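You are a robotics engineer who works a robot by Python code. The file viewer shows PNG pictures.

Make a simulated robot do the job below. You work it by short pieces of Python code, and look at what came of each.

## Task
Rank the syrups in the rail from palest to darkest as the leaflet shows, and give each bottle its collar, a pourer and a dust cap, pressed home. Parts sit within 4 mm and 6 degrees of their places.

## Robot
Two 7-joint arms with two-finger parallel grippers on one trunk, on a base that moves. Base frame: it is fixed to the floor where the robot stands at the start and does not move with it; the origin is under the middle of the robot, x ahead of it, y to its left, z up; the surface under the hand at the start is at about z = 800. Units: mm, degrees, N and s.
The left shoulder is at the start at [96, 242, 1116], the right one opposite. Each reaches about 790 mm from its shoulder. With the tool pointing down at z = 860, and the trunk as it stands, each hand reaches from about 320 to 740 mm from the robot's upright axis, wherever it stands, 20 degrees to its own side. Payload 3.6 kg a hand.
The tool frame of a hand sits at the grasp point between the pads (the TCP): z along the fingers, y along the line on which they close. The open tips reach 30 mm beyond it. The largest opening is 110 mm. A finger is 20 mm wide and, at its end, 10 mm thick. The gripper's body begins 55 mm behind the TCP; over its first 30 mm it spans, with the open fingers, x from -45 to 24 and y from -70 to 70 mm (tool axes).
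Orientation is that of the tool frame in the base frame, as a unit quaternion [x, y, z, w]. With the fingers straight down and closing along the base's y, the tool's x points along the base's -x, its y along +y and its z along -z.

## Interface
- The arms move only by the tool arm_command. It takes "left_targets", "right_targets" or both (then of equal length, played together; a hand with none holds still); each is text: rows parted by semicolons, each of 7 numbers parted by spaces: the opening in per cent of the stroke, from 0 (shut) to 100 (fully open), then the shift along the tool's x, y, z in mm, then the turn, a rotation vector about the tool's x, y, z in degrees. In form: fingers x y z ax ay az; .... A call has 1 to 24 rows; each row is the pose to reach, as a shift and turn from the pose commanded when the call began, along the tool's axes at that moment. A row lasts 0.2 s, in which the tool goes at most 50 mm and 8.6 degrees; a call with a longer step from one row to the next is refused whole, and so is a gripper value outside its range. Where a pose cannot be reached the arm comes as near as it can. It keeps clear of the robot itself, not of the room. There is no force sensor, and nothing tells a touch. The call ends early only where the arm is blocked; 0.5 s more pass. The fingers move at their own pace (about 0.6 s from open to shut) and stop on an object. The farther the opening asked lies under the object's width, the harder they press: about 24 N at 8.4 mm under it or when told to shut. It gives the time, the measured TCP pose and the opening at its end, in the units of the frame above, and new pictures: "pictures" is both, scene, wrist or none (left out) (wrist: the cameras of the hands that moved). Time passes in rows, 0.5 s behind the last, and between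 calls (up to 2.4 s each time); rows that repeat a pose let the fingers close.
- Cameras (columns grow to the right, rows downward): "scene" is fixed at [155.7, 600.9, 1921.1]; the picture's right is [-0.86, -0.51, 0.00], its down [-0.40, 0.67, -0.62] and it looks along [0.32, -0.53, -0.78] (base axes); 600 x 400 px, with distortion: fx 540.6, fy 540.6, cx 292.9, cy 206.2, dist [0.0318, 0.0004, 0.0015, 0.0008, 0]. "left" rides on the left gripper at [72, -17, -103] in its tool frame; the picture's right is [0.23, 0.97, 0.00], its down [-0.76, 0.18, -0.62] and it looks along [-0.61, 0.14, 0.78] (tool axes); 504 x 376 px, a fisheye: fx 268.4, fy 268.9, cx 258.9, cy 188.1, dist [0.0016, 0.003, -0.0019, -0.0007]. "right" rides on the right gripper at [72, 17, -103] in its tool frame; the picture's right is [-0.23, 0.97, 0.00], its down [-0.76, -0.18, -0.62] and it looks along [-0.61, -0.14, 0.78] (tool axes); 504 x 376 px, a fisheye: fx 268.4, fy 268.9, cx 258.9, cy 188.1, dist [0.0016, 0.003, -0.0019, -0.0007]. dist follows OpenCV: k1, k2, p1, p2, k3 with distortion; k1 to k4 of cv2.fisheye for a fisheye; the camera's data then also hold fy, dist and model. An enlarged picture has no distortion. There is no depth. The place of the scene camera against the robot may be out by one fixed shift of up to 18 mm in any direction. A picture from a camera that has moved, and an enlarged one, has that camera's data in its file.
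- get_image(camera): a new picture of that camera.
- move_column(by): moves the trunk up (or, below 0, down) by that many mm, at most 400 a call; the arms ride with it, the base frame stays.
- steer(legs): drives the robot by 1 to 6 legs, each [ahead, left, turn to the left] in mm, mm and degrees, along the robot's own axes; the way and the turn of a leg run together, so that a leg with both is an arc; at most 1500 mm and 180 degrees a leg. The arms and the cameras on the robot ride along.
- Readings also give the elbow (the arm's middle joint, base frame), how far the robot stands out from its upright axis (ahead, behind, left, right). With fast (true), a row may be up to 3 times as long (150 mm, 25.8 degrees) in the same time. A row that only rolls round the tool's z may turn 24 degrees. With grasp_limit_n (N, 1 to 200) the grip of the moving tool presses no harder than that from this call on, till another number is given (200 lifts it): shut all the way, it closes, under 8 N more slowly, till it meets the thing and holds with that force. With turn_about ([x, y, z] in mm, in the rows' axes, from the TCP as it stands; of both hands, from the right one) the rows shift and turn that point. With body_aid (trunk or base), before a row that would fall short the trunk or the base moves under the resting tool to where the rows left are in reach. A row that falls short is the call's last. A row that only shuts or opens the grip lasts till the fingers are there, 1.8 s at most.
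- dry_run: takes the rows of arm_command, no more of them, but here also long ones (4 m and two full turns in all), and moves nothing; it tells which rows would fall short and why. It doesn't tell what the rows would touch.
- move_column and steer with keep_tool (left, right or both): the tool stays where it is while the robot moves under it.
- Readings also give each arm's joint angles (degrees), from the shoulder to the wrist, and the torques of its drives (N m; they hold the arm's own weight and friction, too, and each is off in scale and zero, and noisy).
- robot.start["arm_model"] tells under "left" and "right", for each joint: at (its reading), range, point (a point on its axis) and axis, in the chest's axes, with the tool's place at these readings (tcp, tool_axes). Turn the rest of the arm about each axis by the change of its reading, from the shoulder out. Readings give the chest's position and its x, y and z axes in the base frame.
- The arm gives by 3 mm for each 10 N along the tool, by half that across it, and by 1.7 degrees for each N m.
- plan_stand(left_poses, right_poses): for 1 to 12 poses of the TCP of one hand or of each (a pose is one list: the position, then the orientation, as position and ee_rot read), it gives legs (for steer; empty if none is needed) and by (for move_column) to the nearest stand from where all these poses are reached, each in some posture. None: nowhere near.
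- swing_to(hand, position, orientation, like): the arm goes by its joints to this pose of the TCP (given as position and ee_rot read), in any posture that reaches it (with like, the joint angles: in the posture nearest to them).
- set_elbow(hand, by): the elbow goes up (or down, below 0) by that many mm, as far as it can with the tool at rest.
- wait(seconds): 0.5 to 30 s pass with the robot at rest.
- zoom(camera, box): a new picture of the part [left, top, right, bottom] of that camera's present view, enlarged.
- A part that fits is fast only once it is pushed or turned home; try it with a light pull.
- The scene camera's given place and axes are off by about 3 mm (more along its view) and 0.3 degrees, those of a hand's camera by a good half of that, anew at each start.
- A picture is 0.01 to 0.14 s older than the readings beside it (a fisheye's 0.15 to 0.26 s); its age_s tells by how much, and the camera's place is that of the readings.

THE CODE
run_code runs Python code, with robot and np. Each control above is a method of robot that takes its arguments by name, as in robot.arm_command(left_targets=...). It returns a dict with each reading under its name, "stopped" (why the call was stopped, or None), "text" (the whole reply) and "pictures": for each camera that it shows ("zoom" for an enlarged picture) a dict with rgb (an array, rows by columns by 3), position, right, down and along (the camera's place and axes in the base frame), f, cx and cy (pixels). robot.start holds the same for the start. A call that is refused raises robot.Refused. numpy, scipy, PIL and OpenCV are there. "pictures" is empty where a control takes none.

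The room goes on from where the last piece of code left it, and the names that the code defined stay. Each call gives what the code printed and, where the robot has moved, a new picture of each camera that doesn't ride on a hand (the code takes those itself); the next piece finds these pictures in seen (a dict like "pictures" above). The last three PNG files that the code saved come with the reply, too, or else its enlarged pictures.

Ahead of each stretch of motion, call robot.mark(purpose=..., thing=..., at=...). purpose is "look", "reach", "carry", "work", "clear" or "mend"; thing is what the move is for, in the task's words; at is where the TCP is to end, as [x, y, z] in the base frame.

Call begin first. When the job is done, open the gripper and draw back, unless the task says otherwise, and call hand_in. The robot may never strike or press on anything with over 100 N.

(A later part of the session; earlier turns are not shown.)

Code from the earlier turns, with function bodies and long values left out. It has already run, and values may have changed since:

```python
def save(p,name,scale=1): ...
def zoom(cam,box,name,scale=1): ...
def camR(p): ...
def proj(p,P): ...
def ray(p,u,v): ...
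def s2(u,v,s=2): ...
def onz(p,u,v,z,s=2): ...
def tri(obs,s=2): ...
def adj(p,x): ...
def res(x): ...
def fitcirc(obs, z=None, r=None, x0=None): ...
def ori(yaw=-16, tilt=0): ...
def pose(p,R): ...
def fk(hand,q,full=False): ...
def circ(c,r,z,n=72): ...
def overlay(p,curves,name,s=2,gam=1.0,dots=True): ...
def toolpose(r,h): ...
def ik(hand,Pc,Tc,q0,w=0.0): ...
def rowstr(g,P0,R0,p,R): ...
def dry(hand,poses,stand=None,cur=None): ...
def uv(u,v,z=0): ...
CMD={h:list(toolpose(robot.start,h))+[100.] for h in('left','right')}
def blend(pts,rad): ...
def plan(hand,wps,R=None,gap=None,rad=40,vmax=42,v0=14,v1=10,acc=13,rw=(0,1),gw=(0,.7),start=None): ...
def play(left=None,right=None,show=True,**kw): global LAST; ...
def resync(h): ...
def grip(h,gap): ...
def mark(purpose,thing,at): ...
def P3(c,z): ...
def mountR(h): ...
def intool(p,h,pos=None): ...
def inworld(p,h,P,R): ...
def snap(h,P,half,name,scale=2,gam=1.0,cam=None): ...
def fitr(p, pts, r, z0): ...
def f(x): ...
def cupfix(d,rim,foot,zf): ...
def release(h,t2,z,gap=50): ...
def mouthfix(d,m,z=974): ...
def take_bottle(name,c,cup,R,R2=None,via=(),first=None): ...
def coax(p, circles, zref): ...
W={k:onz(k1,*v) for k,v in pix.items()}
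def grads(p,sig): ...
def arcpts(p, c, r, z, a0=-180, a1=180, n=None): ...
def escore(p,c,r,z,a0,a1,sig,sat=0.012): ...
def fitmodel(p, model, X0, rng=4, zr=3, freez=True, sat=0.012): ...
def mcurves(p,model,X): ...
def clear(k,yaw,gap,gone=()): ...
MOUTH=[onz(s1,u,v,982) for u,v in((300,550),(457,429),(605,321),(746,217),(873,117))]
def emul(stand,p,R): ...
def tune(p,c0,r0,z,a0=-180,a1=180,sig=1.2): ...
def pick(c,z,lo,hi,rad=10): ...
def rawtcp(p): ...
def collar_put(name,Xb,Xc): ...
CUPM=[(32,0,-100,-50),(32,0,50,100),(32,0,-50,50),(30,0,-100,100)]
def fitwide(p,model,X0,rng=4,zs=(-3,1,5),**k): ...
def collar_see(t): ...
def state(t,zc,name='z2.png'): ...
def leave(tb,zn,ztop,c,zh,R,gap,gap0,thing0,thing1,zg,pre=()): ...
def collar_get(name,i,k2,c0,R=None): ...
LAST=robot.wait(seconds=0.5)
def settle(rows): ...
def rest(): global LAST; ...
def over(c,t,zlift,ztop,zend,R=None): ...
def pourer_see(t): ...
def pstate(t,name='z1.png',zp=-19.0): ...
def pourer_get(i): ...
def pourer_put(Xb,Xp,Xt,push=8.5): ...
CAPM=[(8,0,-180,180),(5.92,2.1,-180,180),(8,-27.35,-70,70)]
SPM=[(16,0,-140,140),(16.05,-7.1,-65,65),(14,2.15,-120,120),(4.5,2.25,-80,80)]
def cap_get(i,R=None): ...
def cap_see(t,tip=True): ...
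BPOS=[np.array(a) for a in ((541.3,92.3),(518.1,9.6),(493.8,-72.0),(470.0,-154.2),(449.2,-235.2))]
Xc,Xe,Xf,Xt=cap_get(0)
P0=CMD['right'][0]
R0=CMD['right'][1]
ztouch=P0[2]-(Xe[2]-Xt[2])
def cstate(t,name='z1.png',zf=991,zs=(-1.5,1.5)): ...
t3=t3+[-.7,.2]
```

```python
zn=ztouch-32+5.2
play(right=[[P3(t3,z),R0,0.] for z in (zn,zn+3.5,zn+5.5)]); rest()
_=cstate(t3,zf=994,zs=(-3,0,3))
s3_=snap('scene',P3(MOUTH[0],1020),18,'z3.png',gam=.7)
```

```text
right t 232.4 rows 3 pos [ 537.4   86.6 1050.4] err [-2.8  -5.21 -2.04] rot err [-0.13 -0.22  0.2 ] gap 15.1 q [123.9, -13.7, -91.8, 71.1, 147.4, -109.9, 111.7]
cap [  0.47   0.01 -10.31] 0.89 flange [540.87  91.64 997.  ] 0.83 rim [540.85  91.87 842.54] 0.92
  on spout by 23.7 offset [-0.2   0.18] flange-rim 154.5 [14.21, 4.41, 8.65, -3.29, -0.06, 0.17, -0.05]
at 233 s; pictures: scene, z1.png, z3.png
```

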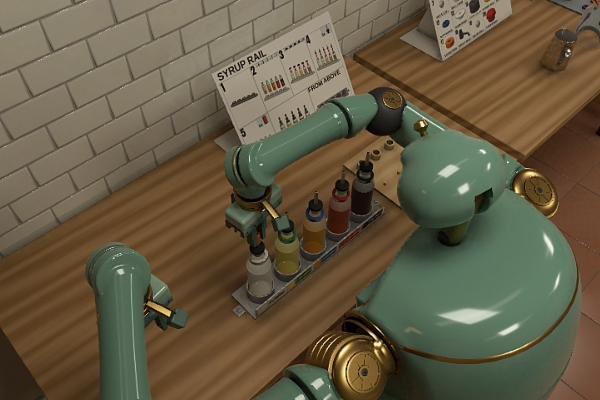

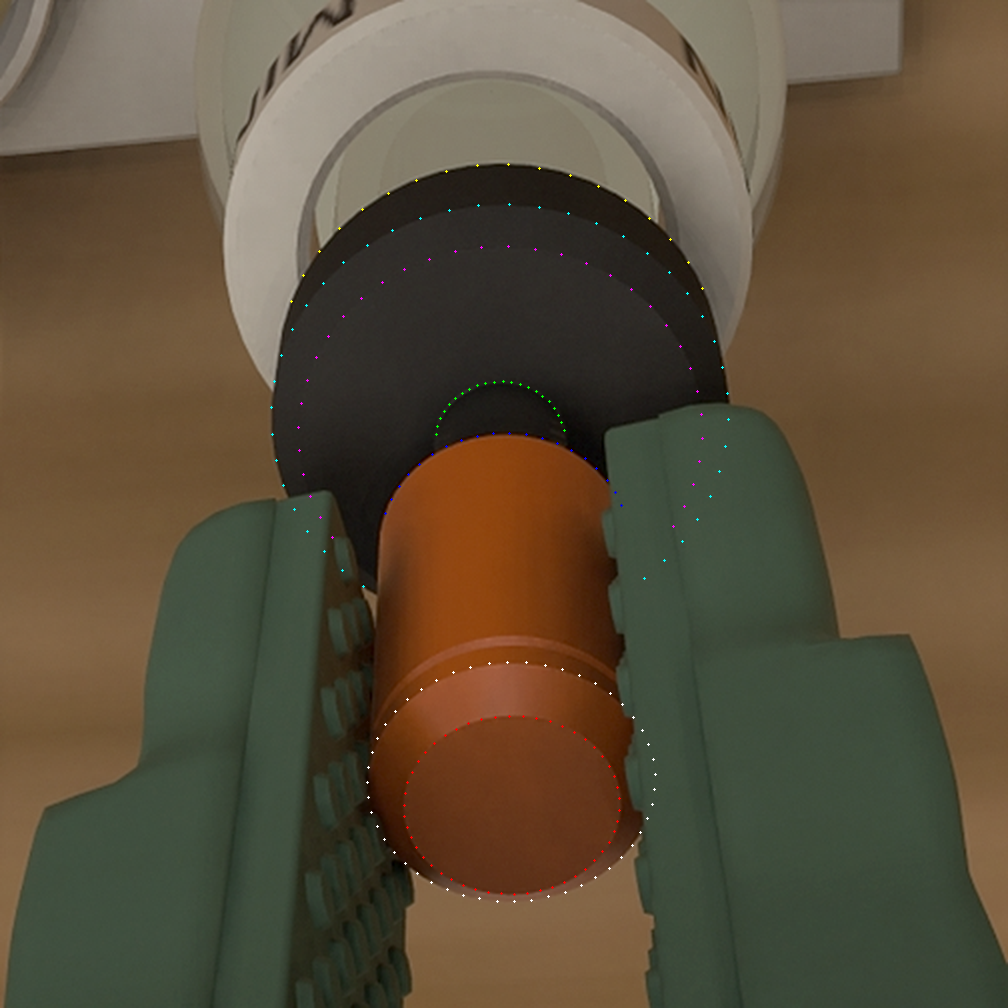

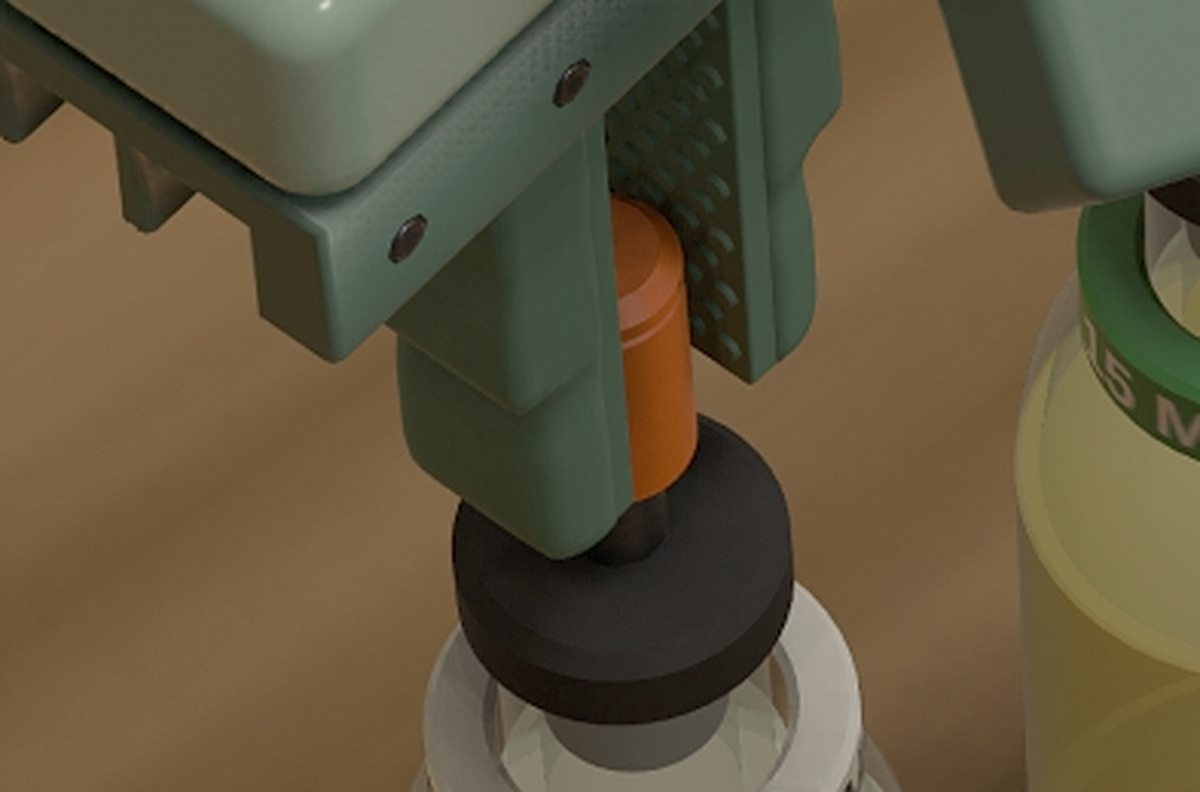

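```python
leave(t3,zn-.3,1090,W['c2'][:2]+[1.5,2],885,ori(-8),30,30,'dust cap','dust cap',852); rest()
Xc,Xe,Xf,Xt=cap_get(1)
```

```text
right t 237.9 rows 15 pos [ 333.5 -348.4  885. ] err [-3.23 -3.33  0.  ] rot err [-0.02 -0.23  0.09] gap 29.8 q [100.2, 82.6, -98.3, 137.1, 112.9, -100.0, 77.5]
on the board [ 336.04 -346.46  838.55] 0.82
right t 239.8 rows 4 pos [ 334.4 -349.9  851.9] err [-1.64 -3.44 -0.02] rot err [-0.02 -0.23  0.09] gap 15.0 q [95.2, 81.5, -100.4, 135.5, 104.7, -94.1, 75.4]
right t 243.7 rows 17 pos [ 511.8    8.  1088.8] err [-6.3 -1.6 -3.2] rot err [-0.13 -0.22  0.09] gap 15.0 q [136.1, 1.4, -98.8, 87.2, 156.1, -102.8, 105.4]
cap [ -0.23   0.05 -13.47] 0.85 end-top [ 0.18 -0.11] flange [520.75   8.3  992.  ] 0.88
tip-flange [-0.61  0.73] 0.61
shift [ 2.11 -0.52] clear by 17.68137127729142
at 244 s; pictures: scene, z2.png, z1.png
```

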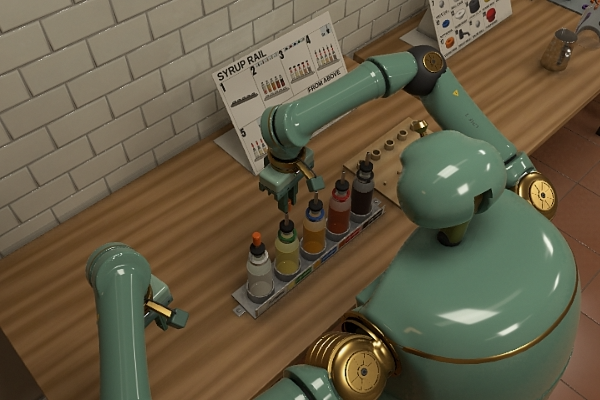

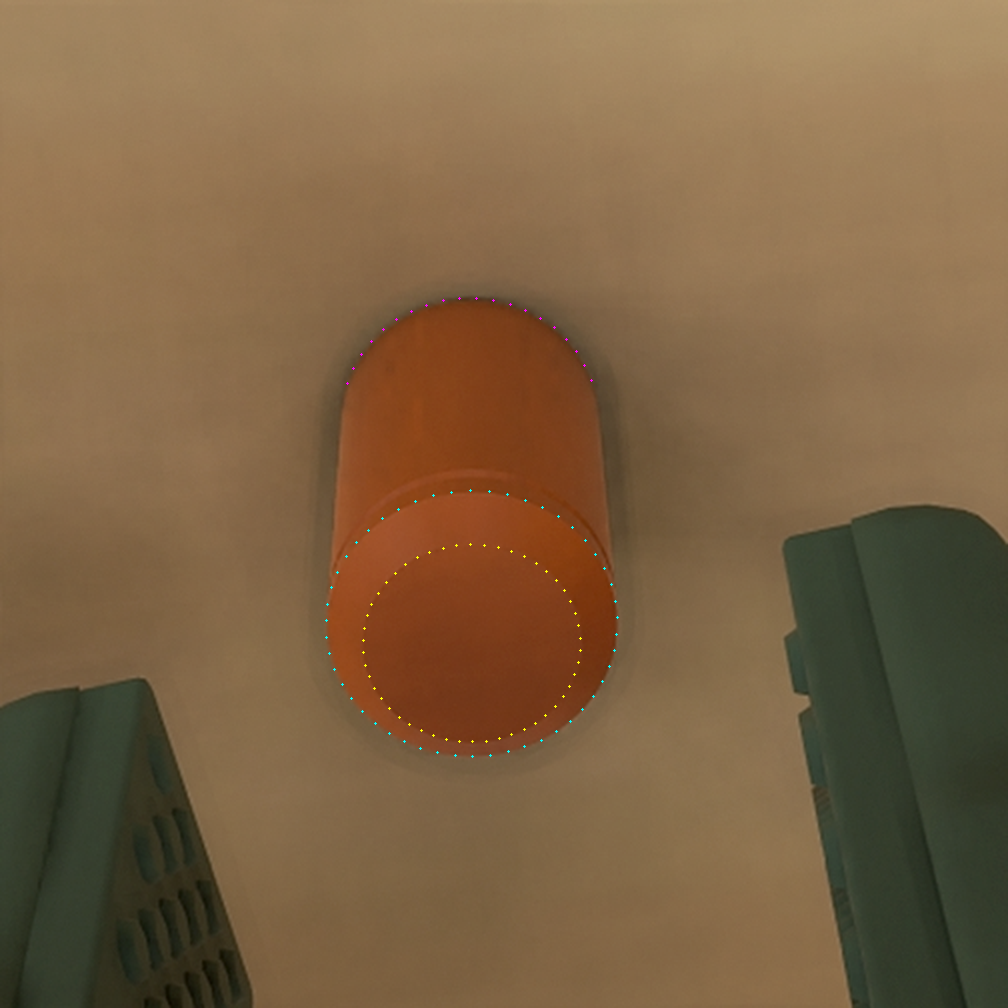

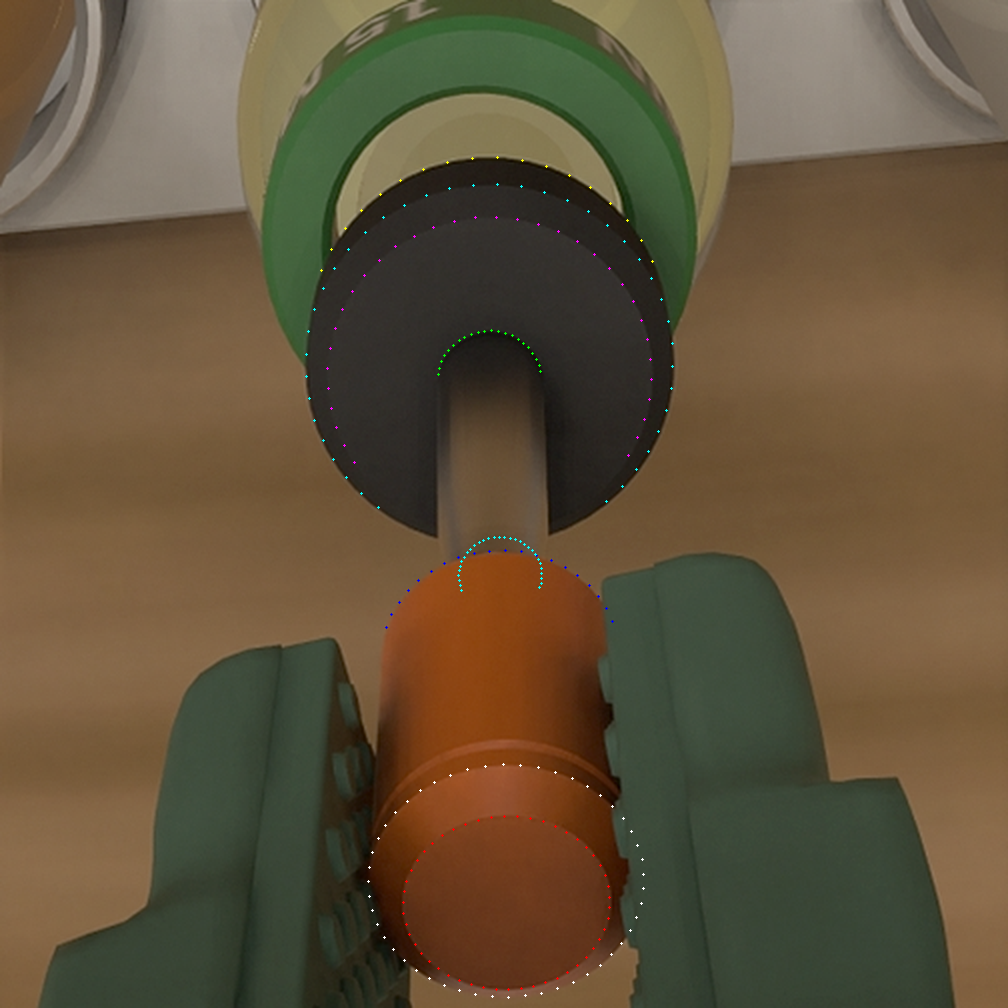

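```python
def lean(i,name=None):
    p=snap('scene',P3(MOUTH[i],1012),14,None)
    F,sf=fitmodel(p,[(16,0,-140,140),(16.05,-7.1,-65,65),(14,2.15,-120,120)],P3(MOUTH[i],990.5),rng=4,freez=False)
    T,st=fitmodel(p,[(3.05,0,-180,180),(2.35,0,-180,180)],F+[0,0,41.5],rng=2.5,freez=False)
    if name: overlay(p,mcurves(p,SPM,F)+mcurves(p,[(3.05,0,-180,180)],T),name,gam=.7)
    return (T-F)[:2],sf,st
LEAN={}
for i in (1,2,3,4): LEAN[i]=lean(i,'z3.png' if i==1 else None); print(i,LEAN[i])
```

```text
1 (array([-0.08, -0.23]), np.float64(0.81), np.float64(0.77))
2 (array([ 0.11, -0.42]), np.float64(0.8), np.float64(0.92))
3 (array([ 0.11, -0.43]), np.float64(0.81), np.float64(0.94))
4 (array([ 0.15, -0.46]), np.float64(0.84), np.float64(0.92))
at 244 s; pictures: z3.png
```

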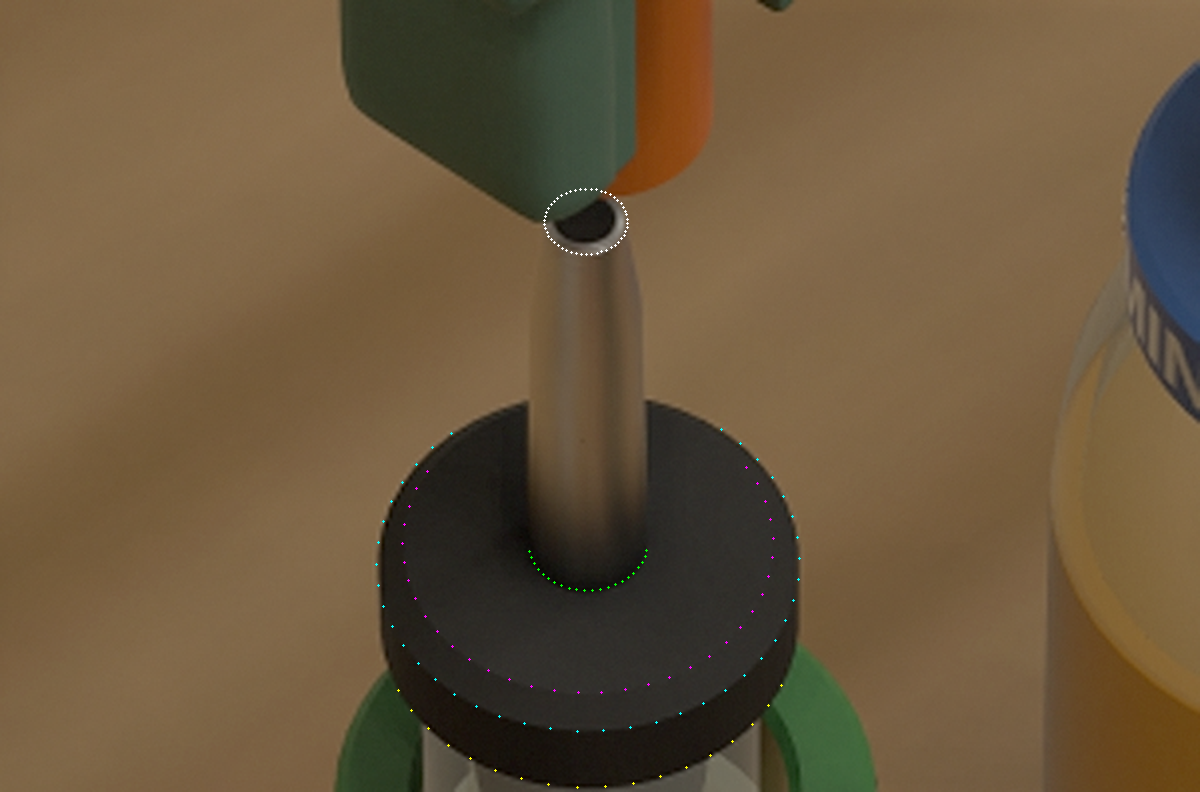

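```python
TIPB=np.array([.35,-.15,41.5])
def cap_see(t):
    P0=CMD['right'][0]
    h=snap('right',P3(t,(P0[2]-13+990)/2-3),52,None); hb=snap('right',P0-[0,0,25],42,None)
    Xc,sc=fitmodel(hb,[(8,0,-60,60),(8,0,120,240),(5.92,2.1,-180,180),(8,-27.35,-60,60)],P0-[0,0,13],rng=2.5,zr=3)
    Xe,se=fitmodel(hb,[(8,0,-65,65)],Xc-[0,0,27.35],rng=1,freez=False)
    Xf,sf=fitwide(h,[(16,0,-120,120)]+SPM[1:],P3(t,990.5),rng=4,zs=(-1.5,1.5)); Xt=Xf+TIPB
    print('cap',Xc-P0,sc,'end-top',(Xe-Xc)[:2],'flange',Xf,sf,'shift',(Xt-Xe)[:2],'clear by',round(Xe[2]-Xt[2],1))
    overlay(h,mcurves(h,SPM,Xf)+mcurves(h,CAPM,Xc),'z1.png',gam=.75)
    assert sc>.7 and sf>.7
    return Xc,Xe,Xf,Xt
def cap_put(Xe,Xt):
    P0=CMD['right'][0]; R0=CMD['right'][1]; sh=(Xt-Xe)[:2]; assert np.linalg.norm(sh)<3
    t=P0[:2]+sh; zt=P0[2]-(Xe[2]-Xt[2]); zp=zt-23.6-7; zn=zp+5.2
    mark('work','dust cap',P3(t,zn))
    rows=[[P3(t,P0[2]-1),R0,0.]]
    rows+=plan('right',[P3(t,zp)],v0=3,v1=2.5,acc=2,vmax=8,start=rows[-1])
    rows+=[[P3(t,z),R0,0.] for z in (zp,zn,zn+3.5,zn+5.5)]
    play(right=rows); rest()
    Xc,Xf,Xr=cstate(t,zf=994,zs=(-4,-1,2.5))
    return t,CMD['right'][0][2]-(Xf[2]-991.3)
Xt=Xf+TIPB; P0=CMD['right'][0]; t3=P0[:2]+(Xt-Xe)[:2]*.8
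play(right=plan('right',[P3(t3,P0[2]-6),P3(t3,P0[2]-(Xe[2]-Xt[2])+4)],rad=3,v0=5,v1=3,acc=2,vmax=7)); rest()
Xc,Xe,Xf,Xt=cap_see(t3)
```

```text
right t 245.4 rows 4 pos [ 517.5    6.5 1077.3] err [-3.05 -1.98 -1.02] rot err [-0.02 -0.23  0.09] gap 15.0 q [133.7, 1.6, -98.3, 87.5, 153.6, -102.7, 105.8]
cap [ -0.22   0.05 -13.46] 0.85 end-top [ 0.15 -0.1 ] flange [519.13   9.18 991.98] 0.87 shift [-0.99  0.59] clear by 4.0
at 246 s; pictures: scene, z1.png
```

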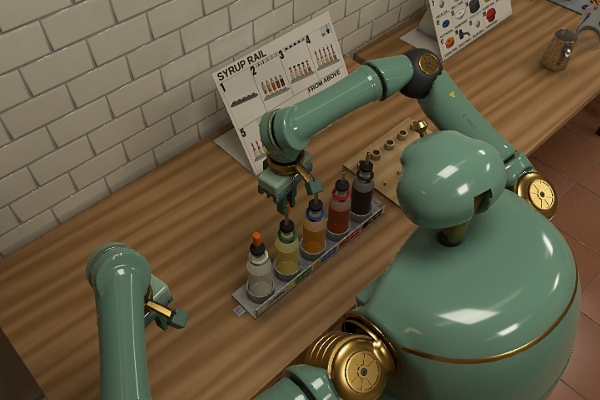

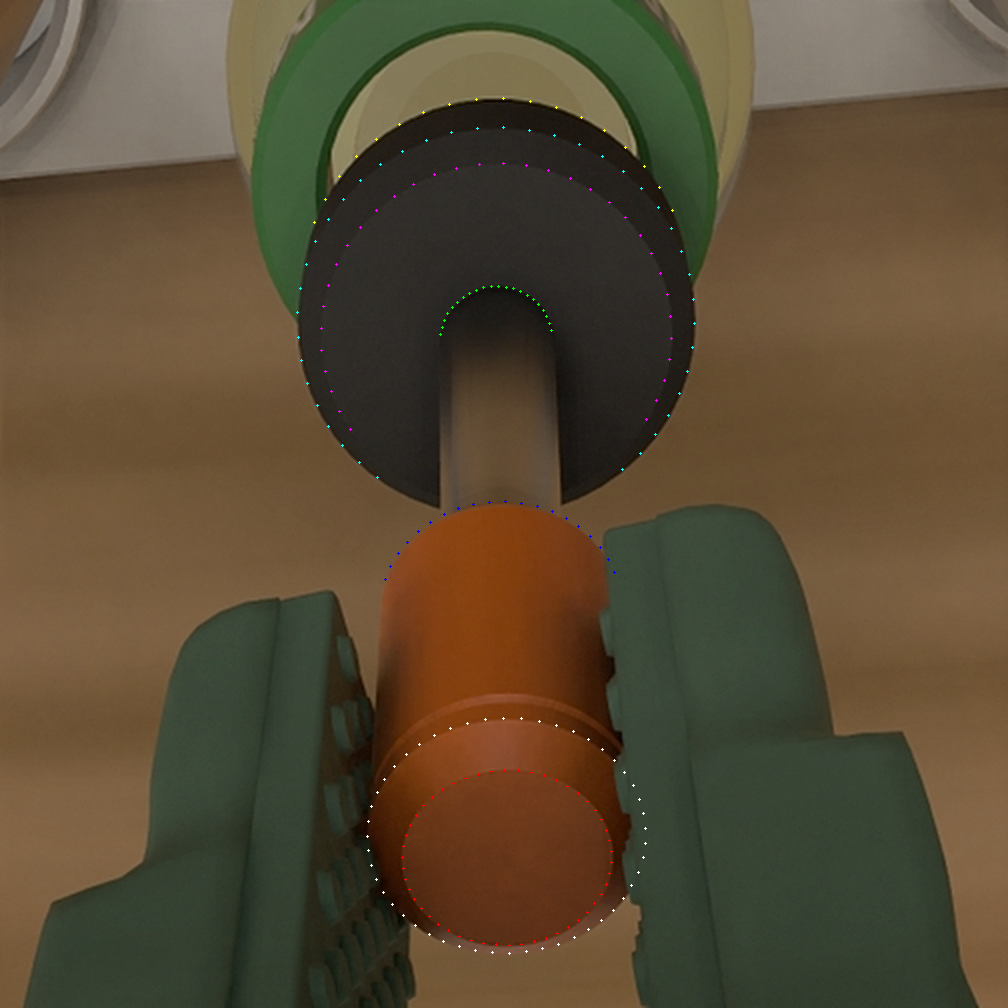

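```python
t3,zn=cap_put(Xe,Xt); print(zn)
s3_=snap('scene',P3((MOUTH[0]+MOUTH[1])/2,1010),30,'z3.png',gam=.7)
```

```text
right t 248.5 rows 12 pos [ 517.     5.2 1052.4] err [-2.56 -3.87 -1.99] rot err [-0.13 -0.22  0.09] gap 15.0 q [131.4, 1.8, -99.4, 89.9, 149.7, -99.6, 106.1]
cap [ -0.36   0.12 -13.09] 0.87 flange [519.55   9.06 995.99] 0.85 rim [517.58  10.18 842.23] 0.93
  on spout by 23.5 offset [-0.35  0.14] flange-rim 153.8 [14.24, 3.98, 8.75, -4.44, -0.06, 0.19, -0.04]
1049.6993207529474
at 249 s; pictures: scene, z1.png, z3.png
```

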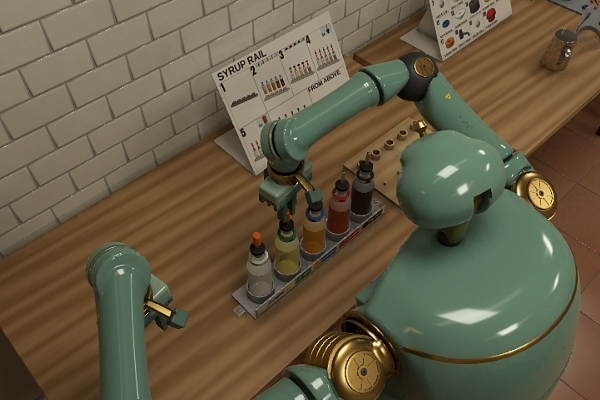

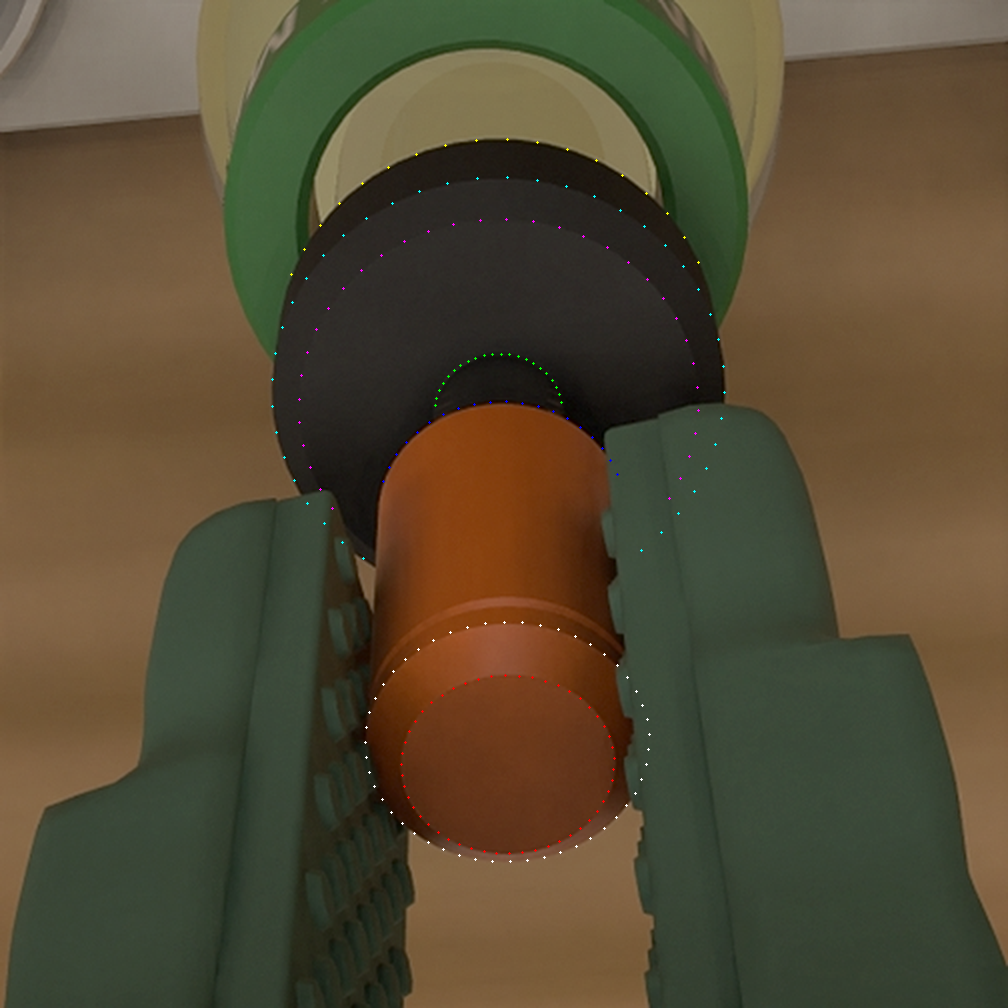

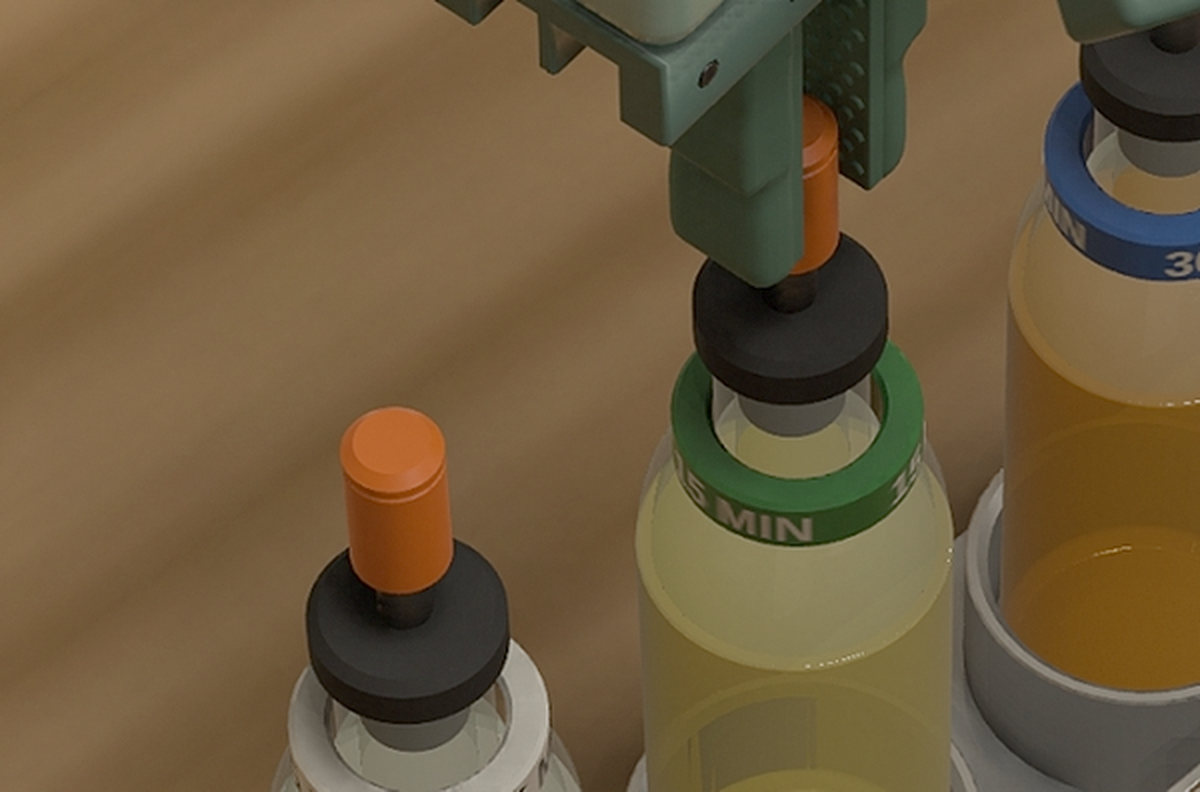

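```python
def cap_get(i,R=None):
    c=CMD['right'][0][:2]
    k2=snap('right',P3(c,826),42,None)
    X,sc=fitmodel(k2,CAPM,P3(c,839.5),rng=5,zr=3); print('on the board',X,sc); assert sc>.6
    overlay(k2,mcurves(k2,CAPM,X),'z2.png',gam=.8)
    pick(X[:2],.5*(X[2]+839.3)+13,13,17.5)
    t=BPOS[i]+[.6,0]
    mark('carry','dust cap',P3(t,1050))
    play(right=over(X,t,905,1106,1080,R)); rest(); assert LAST['right_finger_gap']>13
    return cap_see(t)
leave(t3,1049.5,1090,W['c3'][:2]+[1.2,1],885,ori(-8),30,30,'dust cap','dust cap',852); rest()
Xc,Xe,Xf,Xt=cap_get(2)
```

```text
right t 253.8 rows 14 pos [ 320.2 -408.1  885.2] err [-4.1 -2.8  0.2] rot err [-0.01 -0.11  0.09] gap 30.1 q [119.6, 91.1, -116.1, 131.0, 114.8, -100.6, 63.1]
on the board [ 324.66 -406.13  837.87] 0.82
right t 255.8 rows 4 pos [ 322.3 -406.9  850.2] err [-2.36 -0.77 -1.39] rot err [-0.01 -0.11  0.09] gap 14.8 q [114.9, 89.3, -118.9, 129.4, 106.9, -92.3, 60.4]
right t 259.6 rows 16 pos [ 490.6  -75.  1077. ] err [-3.8 -3.  -3. ] rot err [-0.01 -0.11  0.09] gap 14.8 q [134.2, 17.0, -98.9, 102.0, 152.2, -103.0, 105.1]
cap [ -0.71   0.11 -12.99] 0.84 end-top [ 0.17 -0.09] flange [494.74 -73.05 992.  ] 0.84 shift [ 1.23 -1.22] clear by 6.2
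at 260 s; pictures: scene, z2.png, z1.png
```

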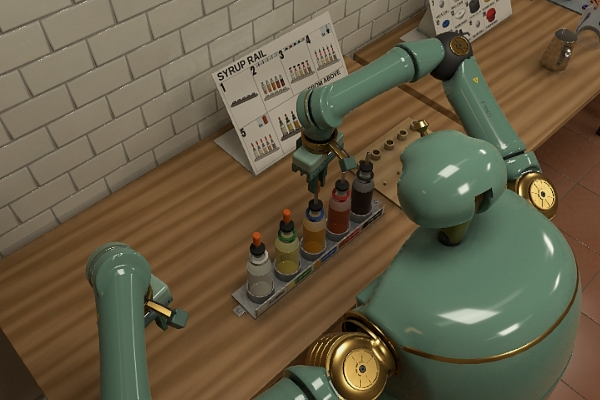

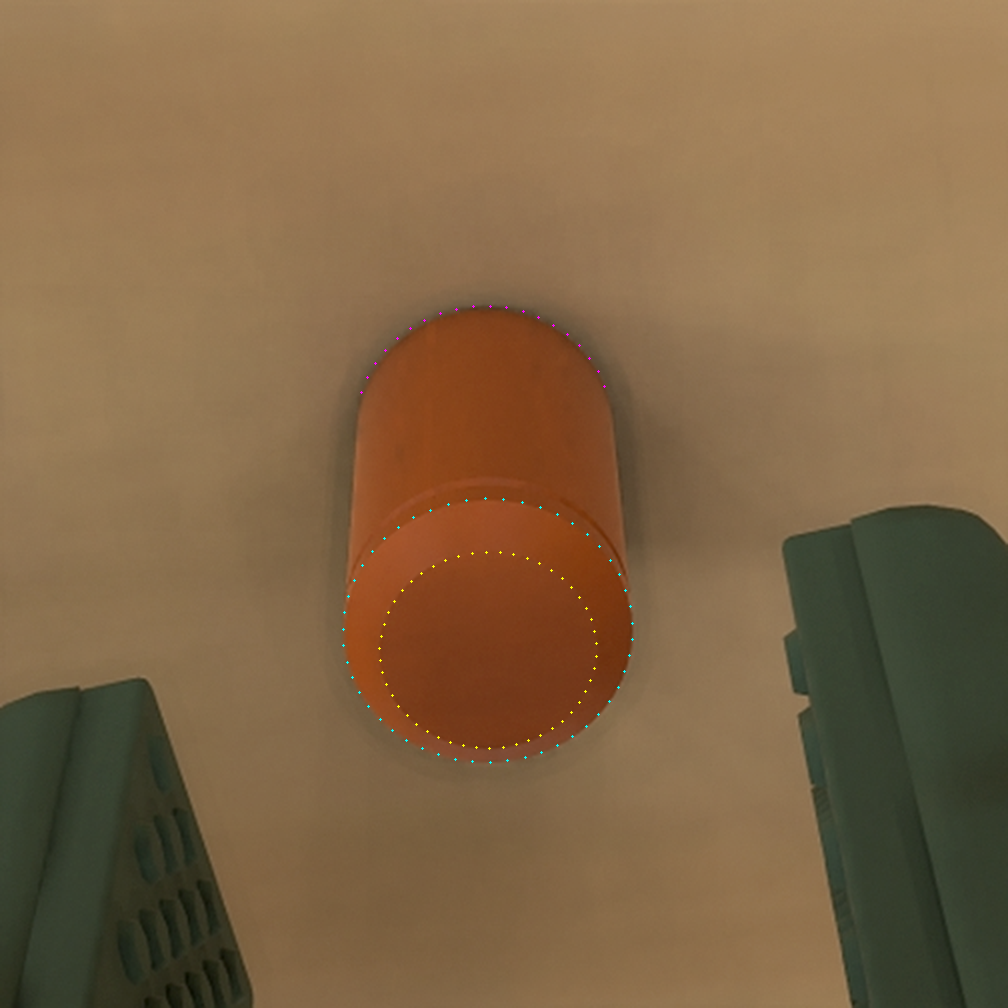

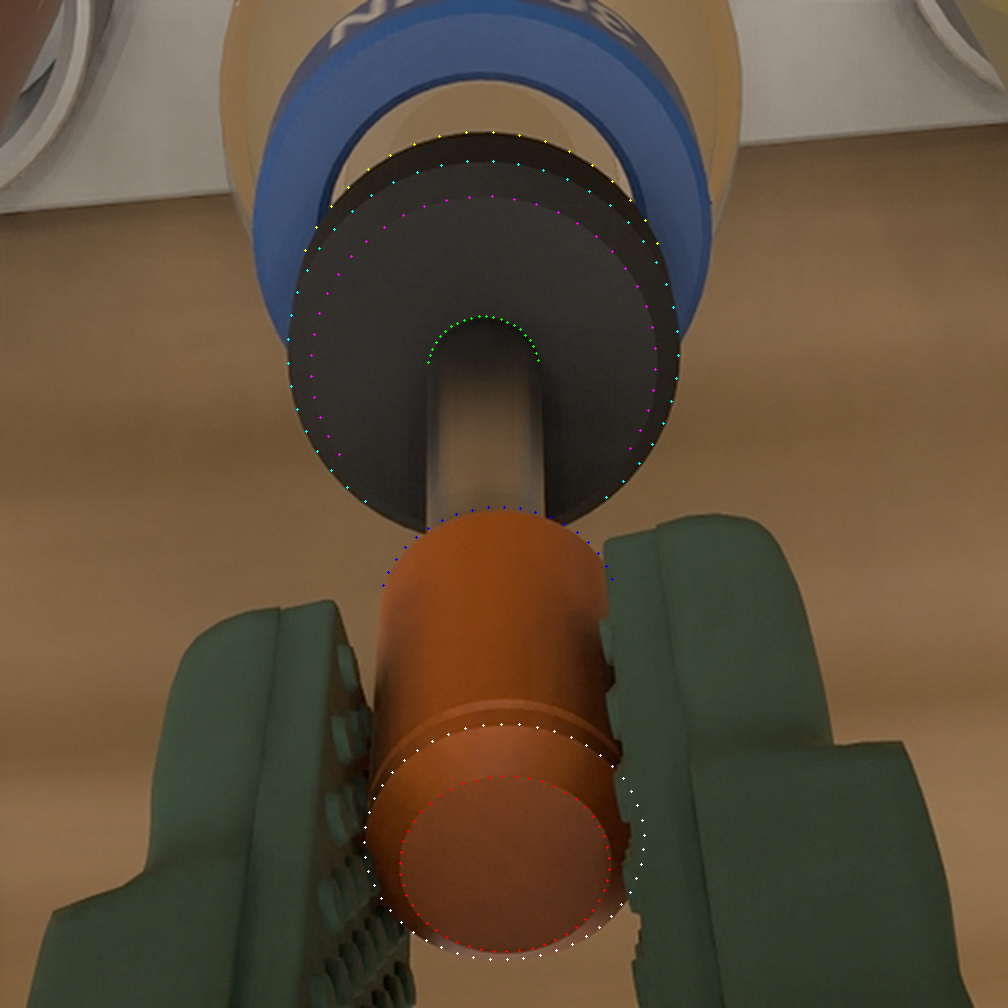

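```python
t3,zn=cap_put(Xe,Xt+[-.55,.3,0]); print(zn)
s3_=snap('scene',P3((MOUTH[2]+MOUTH[1])/2,1010),30,'z3.png',gam=.7)
```

```text
right t 262.9 rows 12 pos [ 493.3  -76.9 1052.1] err [-1.78 -3.98 -1.84] rot err [-0.01 -0.11  0.09] gap 14.8 q [131.3, 17.3, -100.0, 104.1, 147.5, -100.0, 105.1]
cap [ -0.92   0.18 -12.75] 0.87 flange [494.57 -72.87 995.99] 0.83 rim [494.45 -71.72 842.83] 0.92
  on spout by 23.6 offset [-0.4   0.13] flange-rim 153.2 [13.89, 1.52, 9.01, -4.07, -0.05, 0.2, -0.06]
1049.2514062794262
at 263 s; pictures: scene, z1.png, z3.png
```

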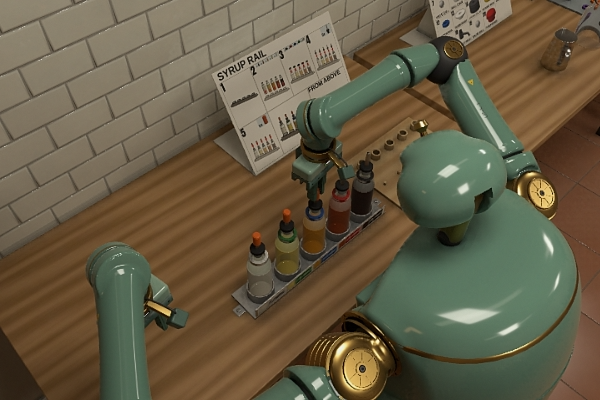

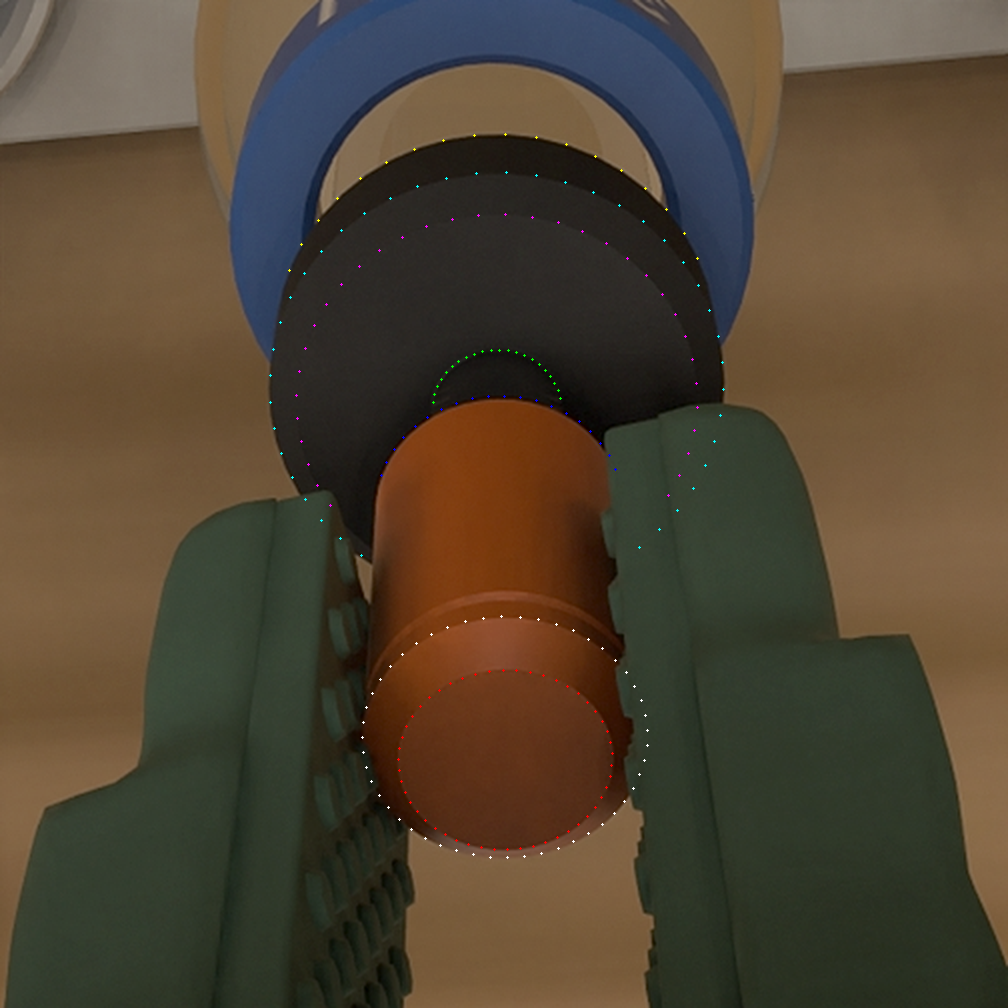

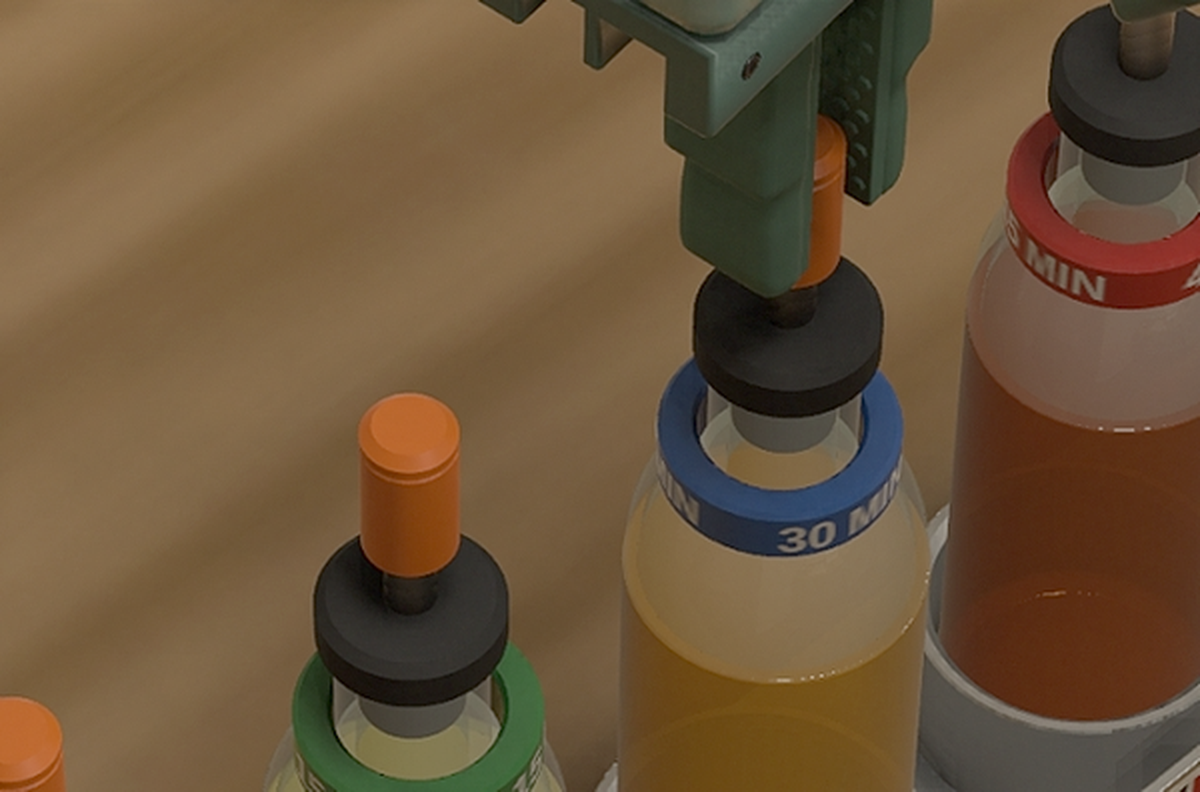

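```python
leave(t3,1049.3,1090,W['c4'][:2]+[1.5,.8],885,ori(-8),30,30,'dust cap','dust cap',852); rest()
Xc,Xe,Xf,Xt=cap_get(3)
```

```text
right t 267.7 rows 13 pos [ 418.1 -476.5  883.6] err [-2.39 -3.31 -1.4 ] rot err [0.  0.  0.2] gap 29.9 q [108.0, 75.0, -105.1, 103.0, 118.4, -96.4, 48.8]
on the board [ 419.82 -475.06  839.92] 0.82
right t 269.7 rows 4 pos [ 416.9 -478.3  852.2] err [-2.92 -3.24 -0.41] rot err [-0.11  0.01 -0.26] gap 14.8 q [103.6, 74.2, -105.7, 101.5, 114.2, -90.6, 46.4]
right t 273.1 rows 15 pos [ 468.2 -157.1 1080.6] err [-2.4 -2.9  0.6] rot err [-0.23  0.02 -0.26] gap 14.8 q [134.7, 32.1, -99.8, 111.0, 152.4, -107.0, 102.1]
cap [  0.44  -0.08 -13.71] 0.85 end-top [ 0.21 -0.11] flange [ 470.08 -154.13  990.45] 0.84 shift [-0.83  0.11] clear by 7.0
at 274 s; pictures: scene, z2.png, z1.png
```

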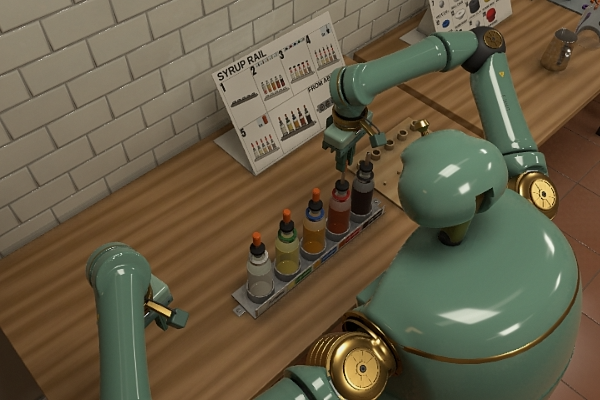

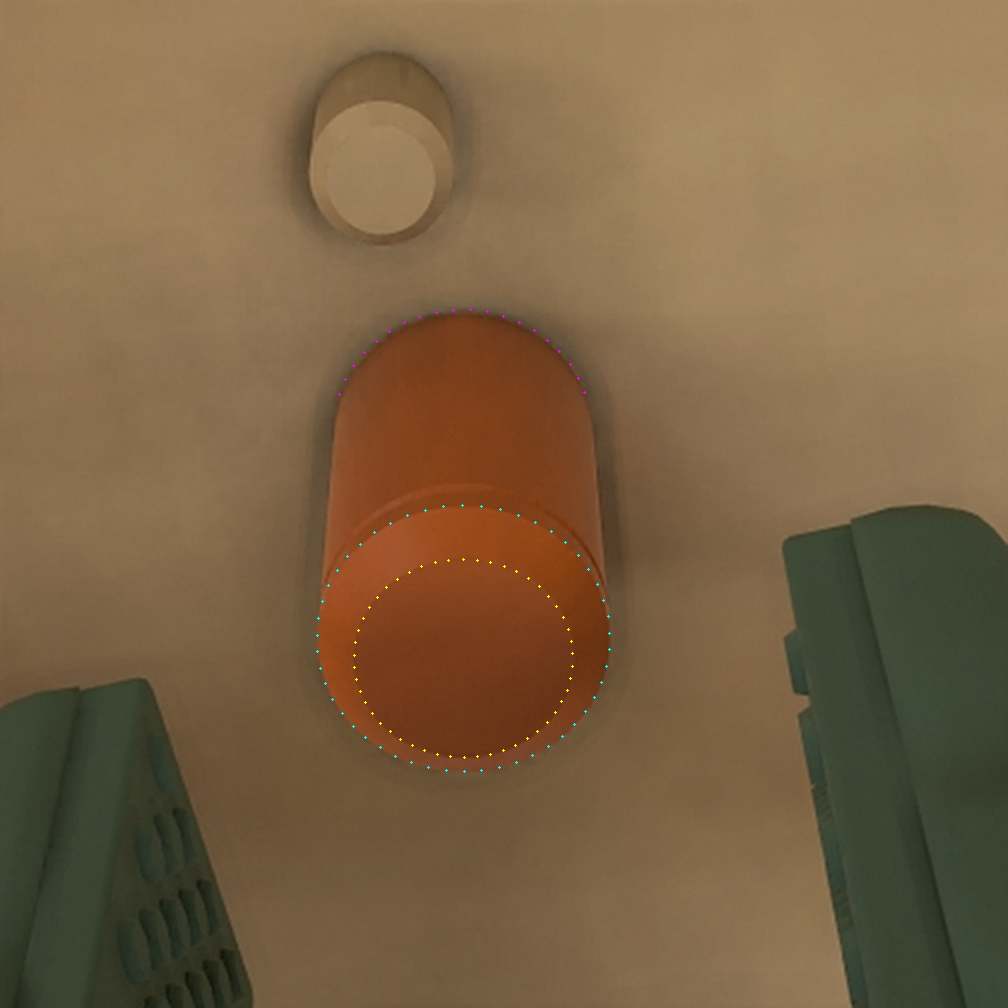

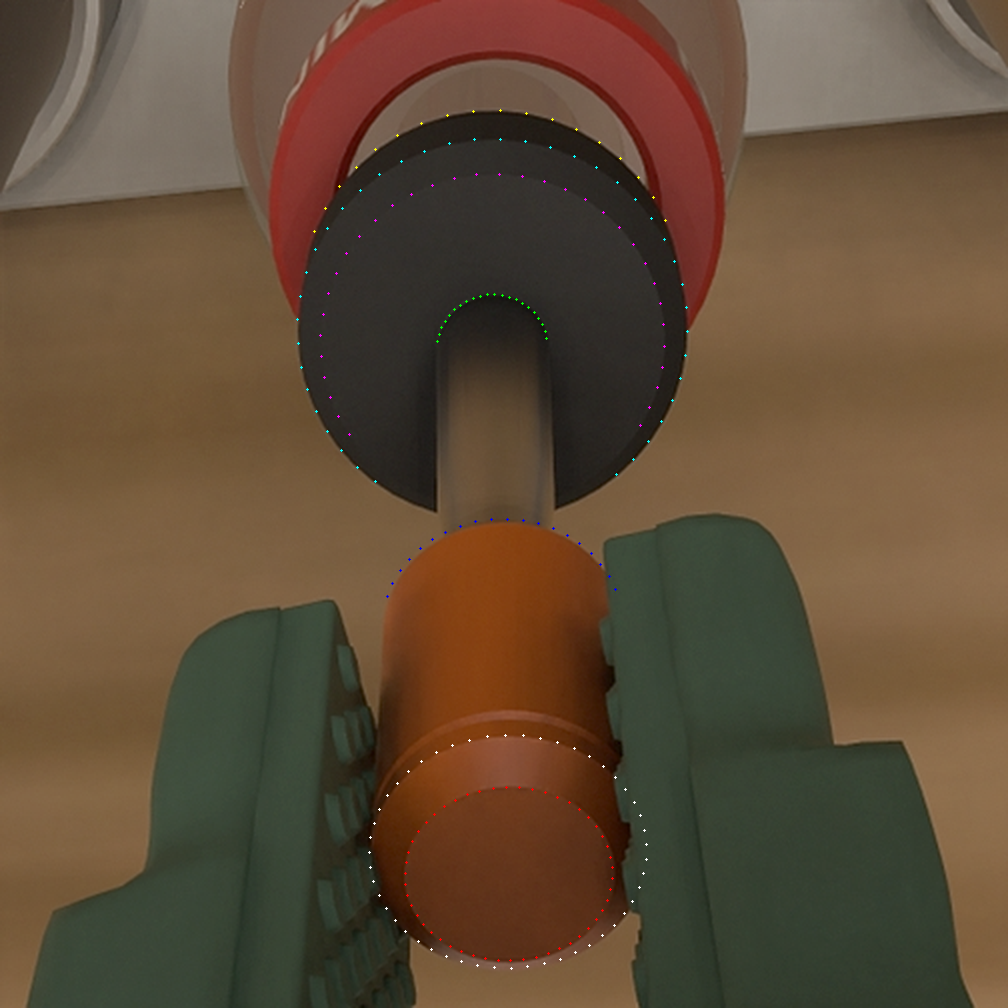

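```python
t3,zn=cap_put(Xe,Xt+[0,0,.4]); print(zn)
s3_=snap('scene',P3((MOUTH[2]+MOUTH[3])/2,1010),30,'z3.png',gam=.7)
```

```text
right t 276.3 rows 12 pos [ 465.7 -157.7 1052.6] err [-4.07 -3.61 -0.91] rot err [-0.11  0.01 -0.26] gap 14.8 q [131.5, 32.7, -100.6, 113.9, 147.1, -103.6, 102.5]
cap [  0.21   0.   -13.32] 0.86 flange [ 470.16 -154.08  995.97] 0.82 rim [ 471.92 -153.5   841.78] 0.92
  on spout by 24.6 offset [-0.18 -0.02] flange-rim 154.2 [13.34, -0.88, 8.86, -3.72, 0.0, 0.17, -0.05]
1048.842762787617
at 277 s; pictures: scene, z1.png, z3.png
```

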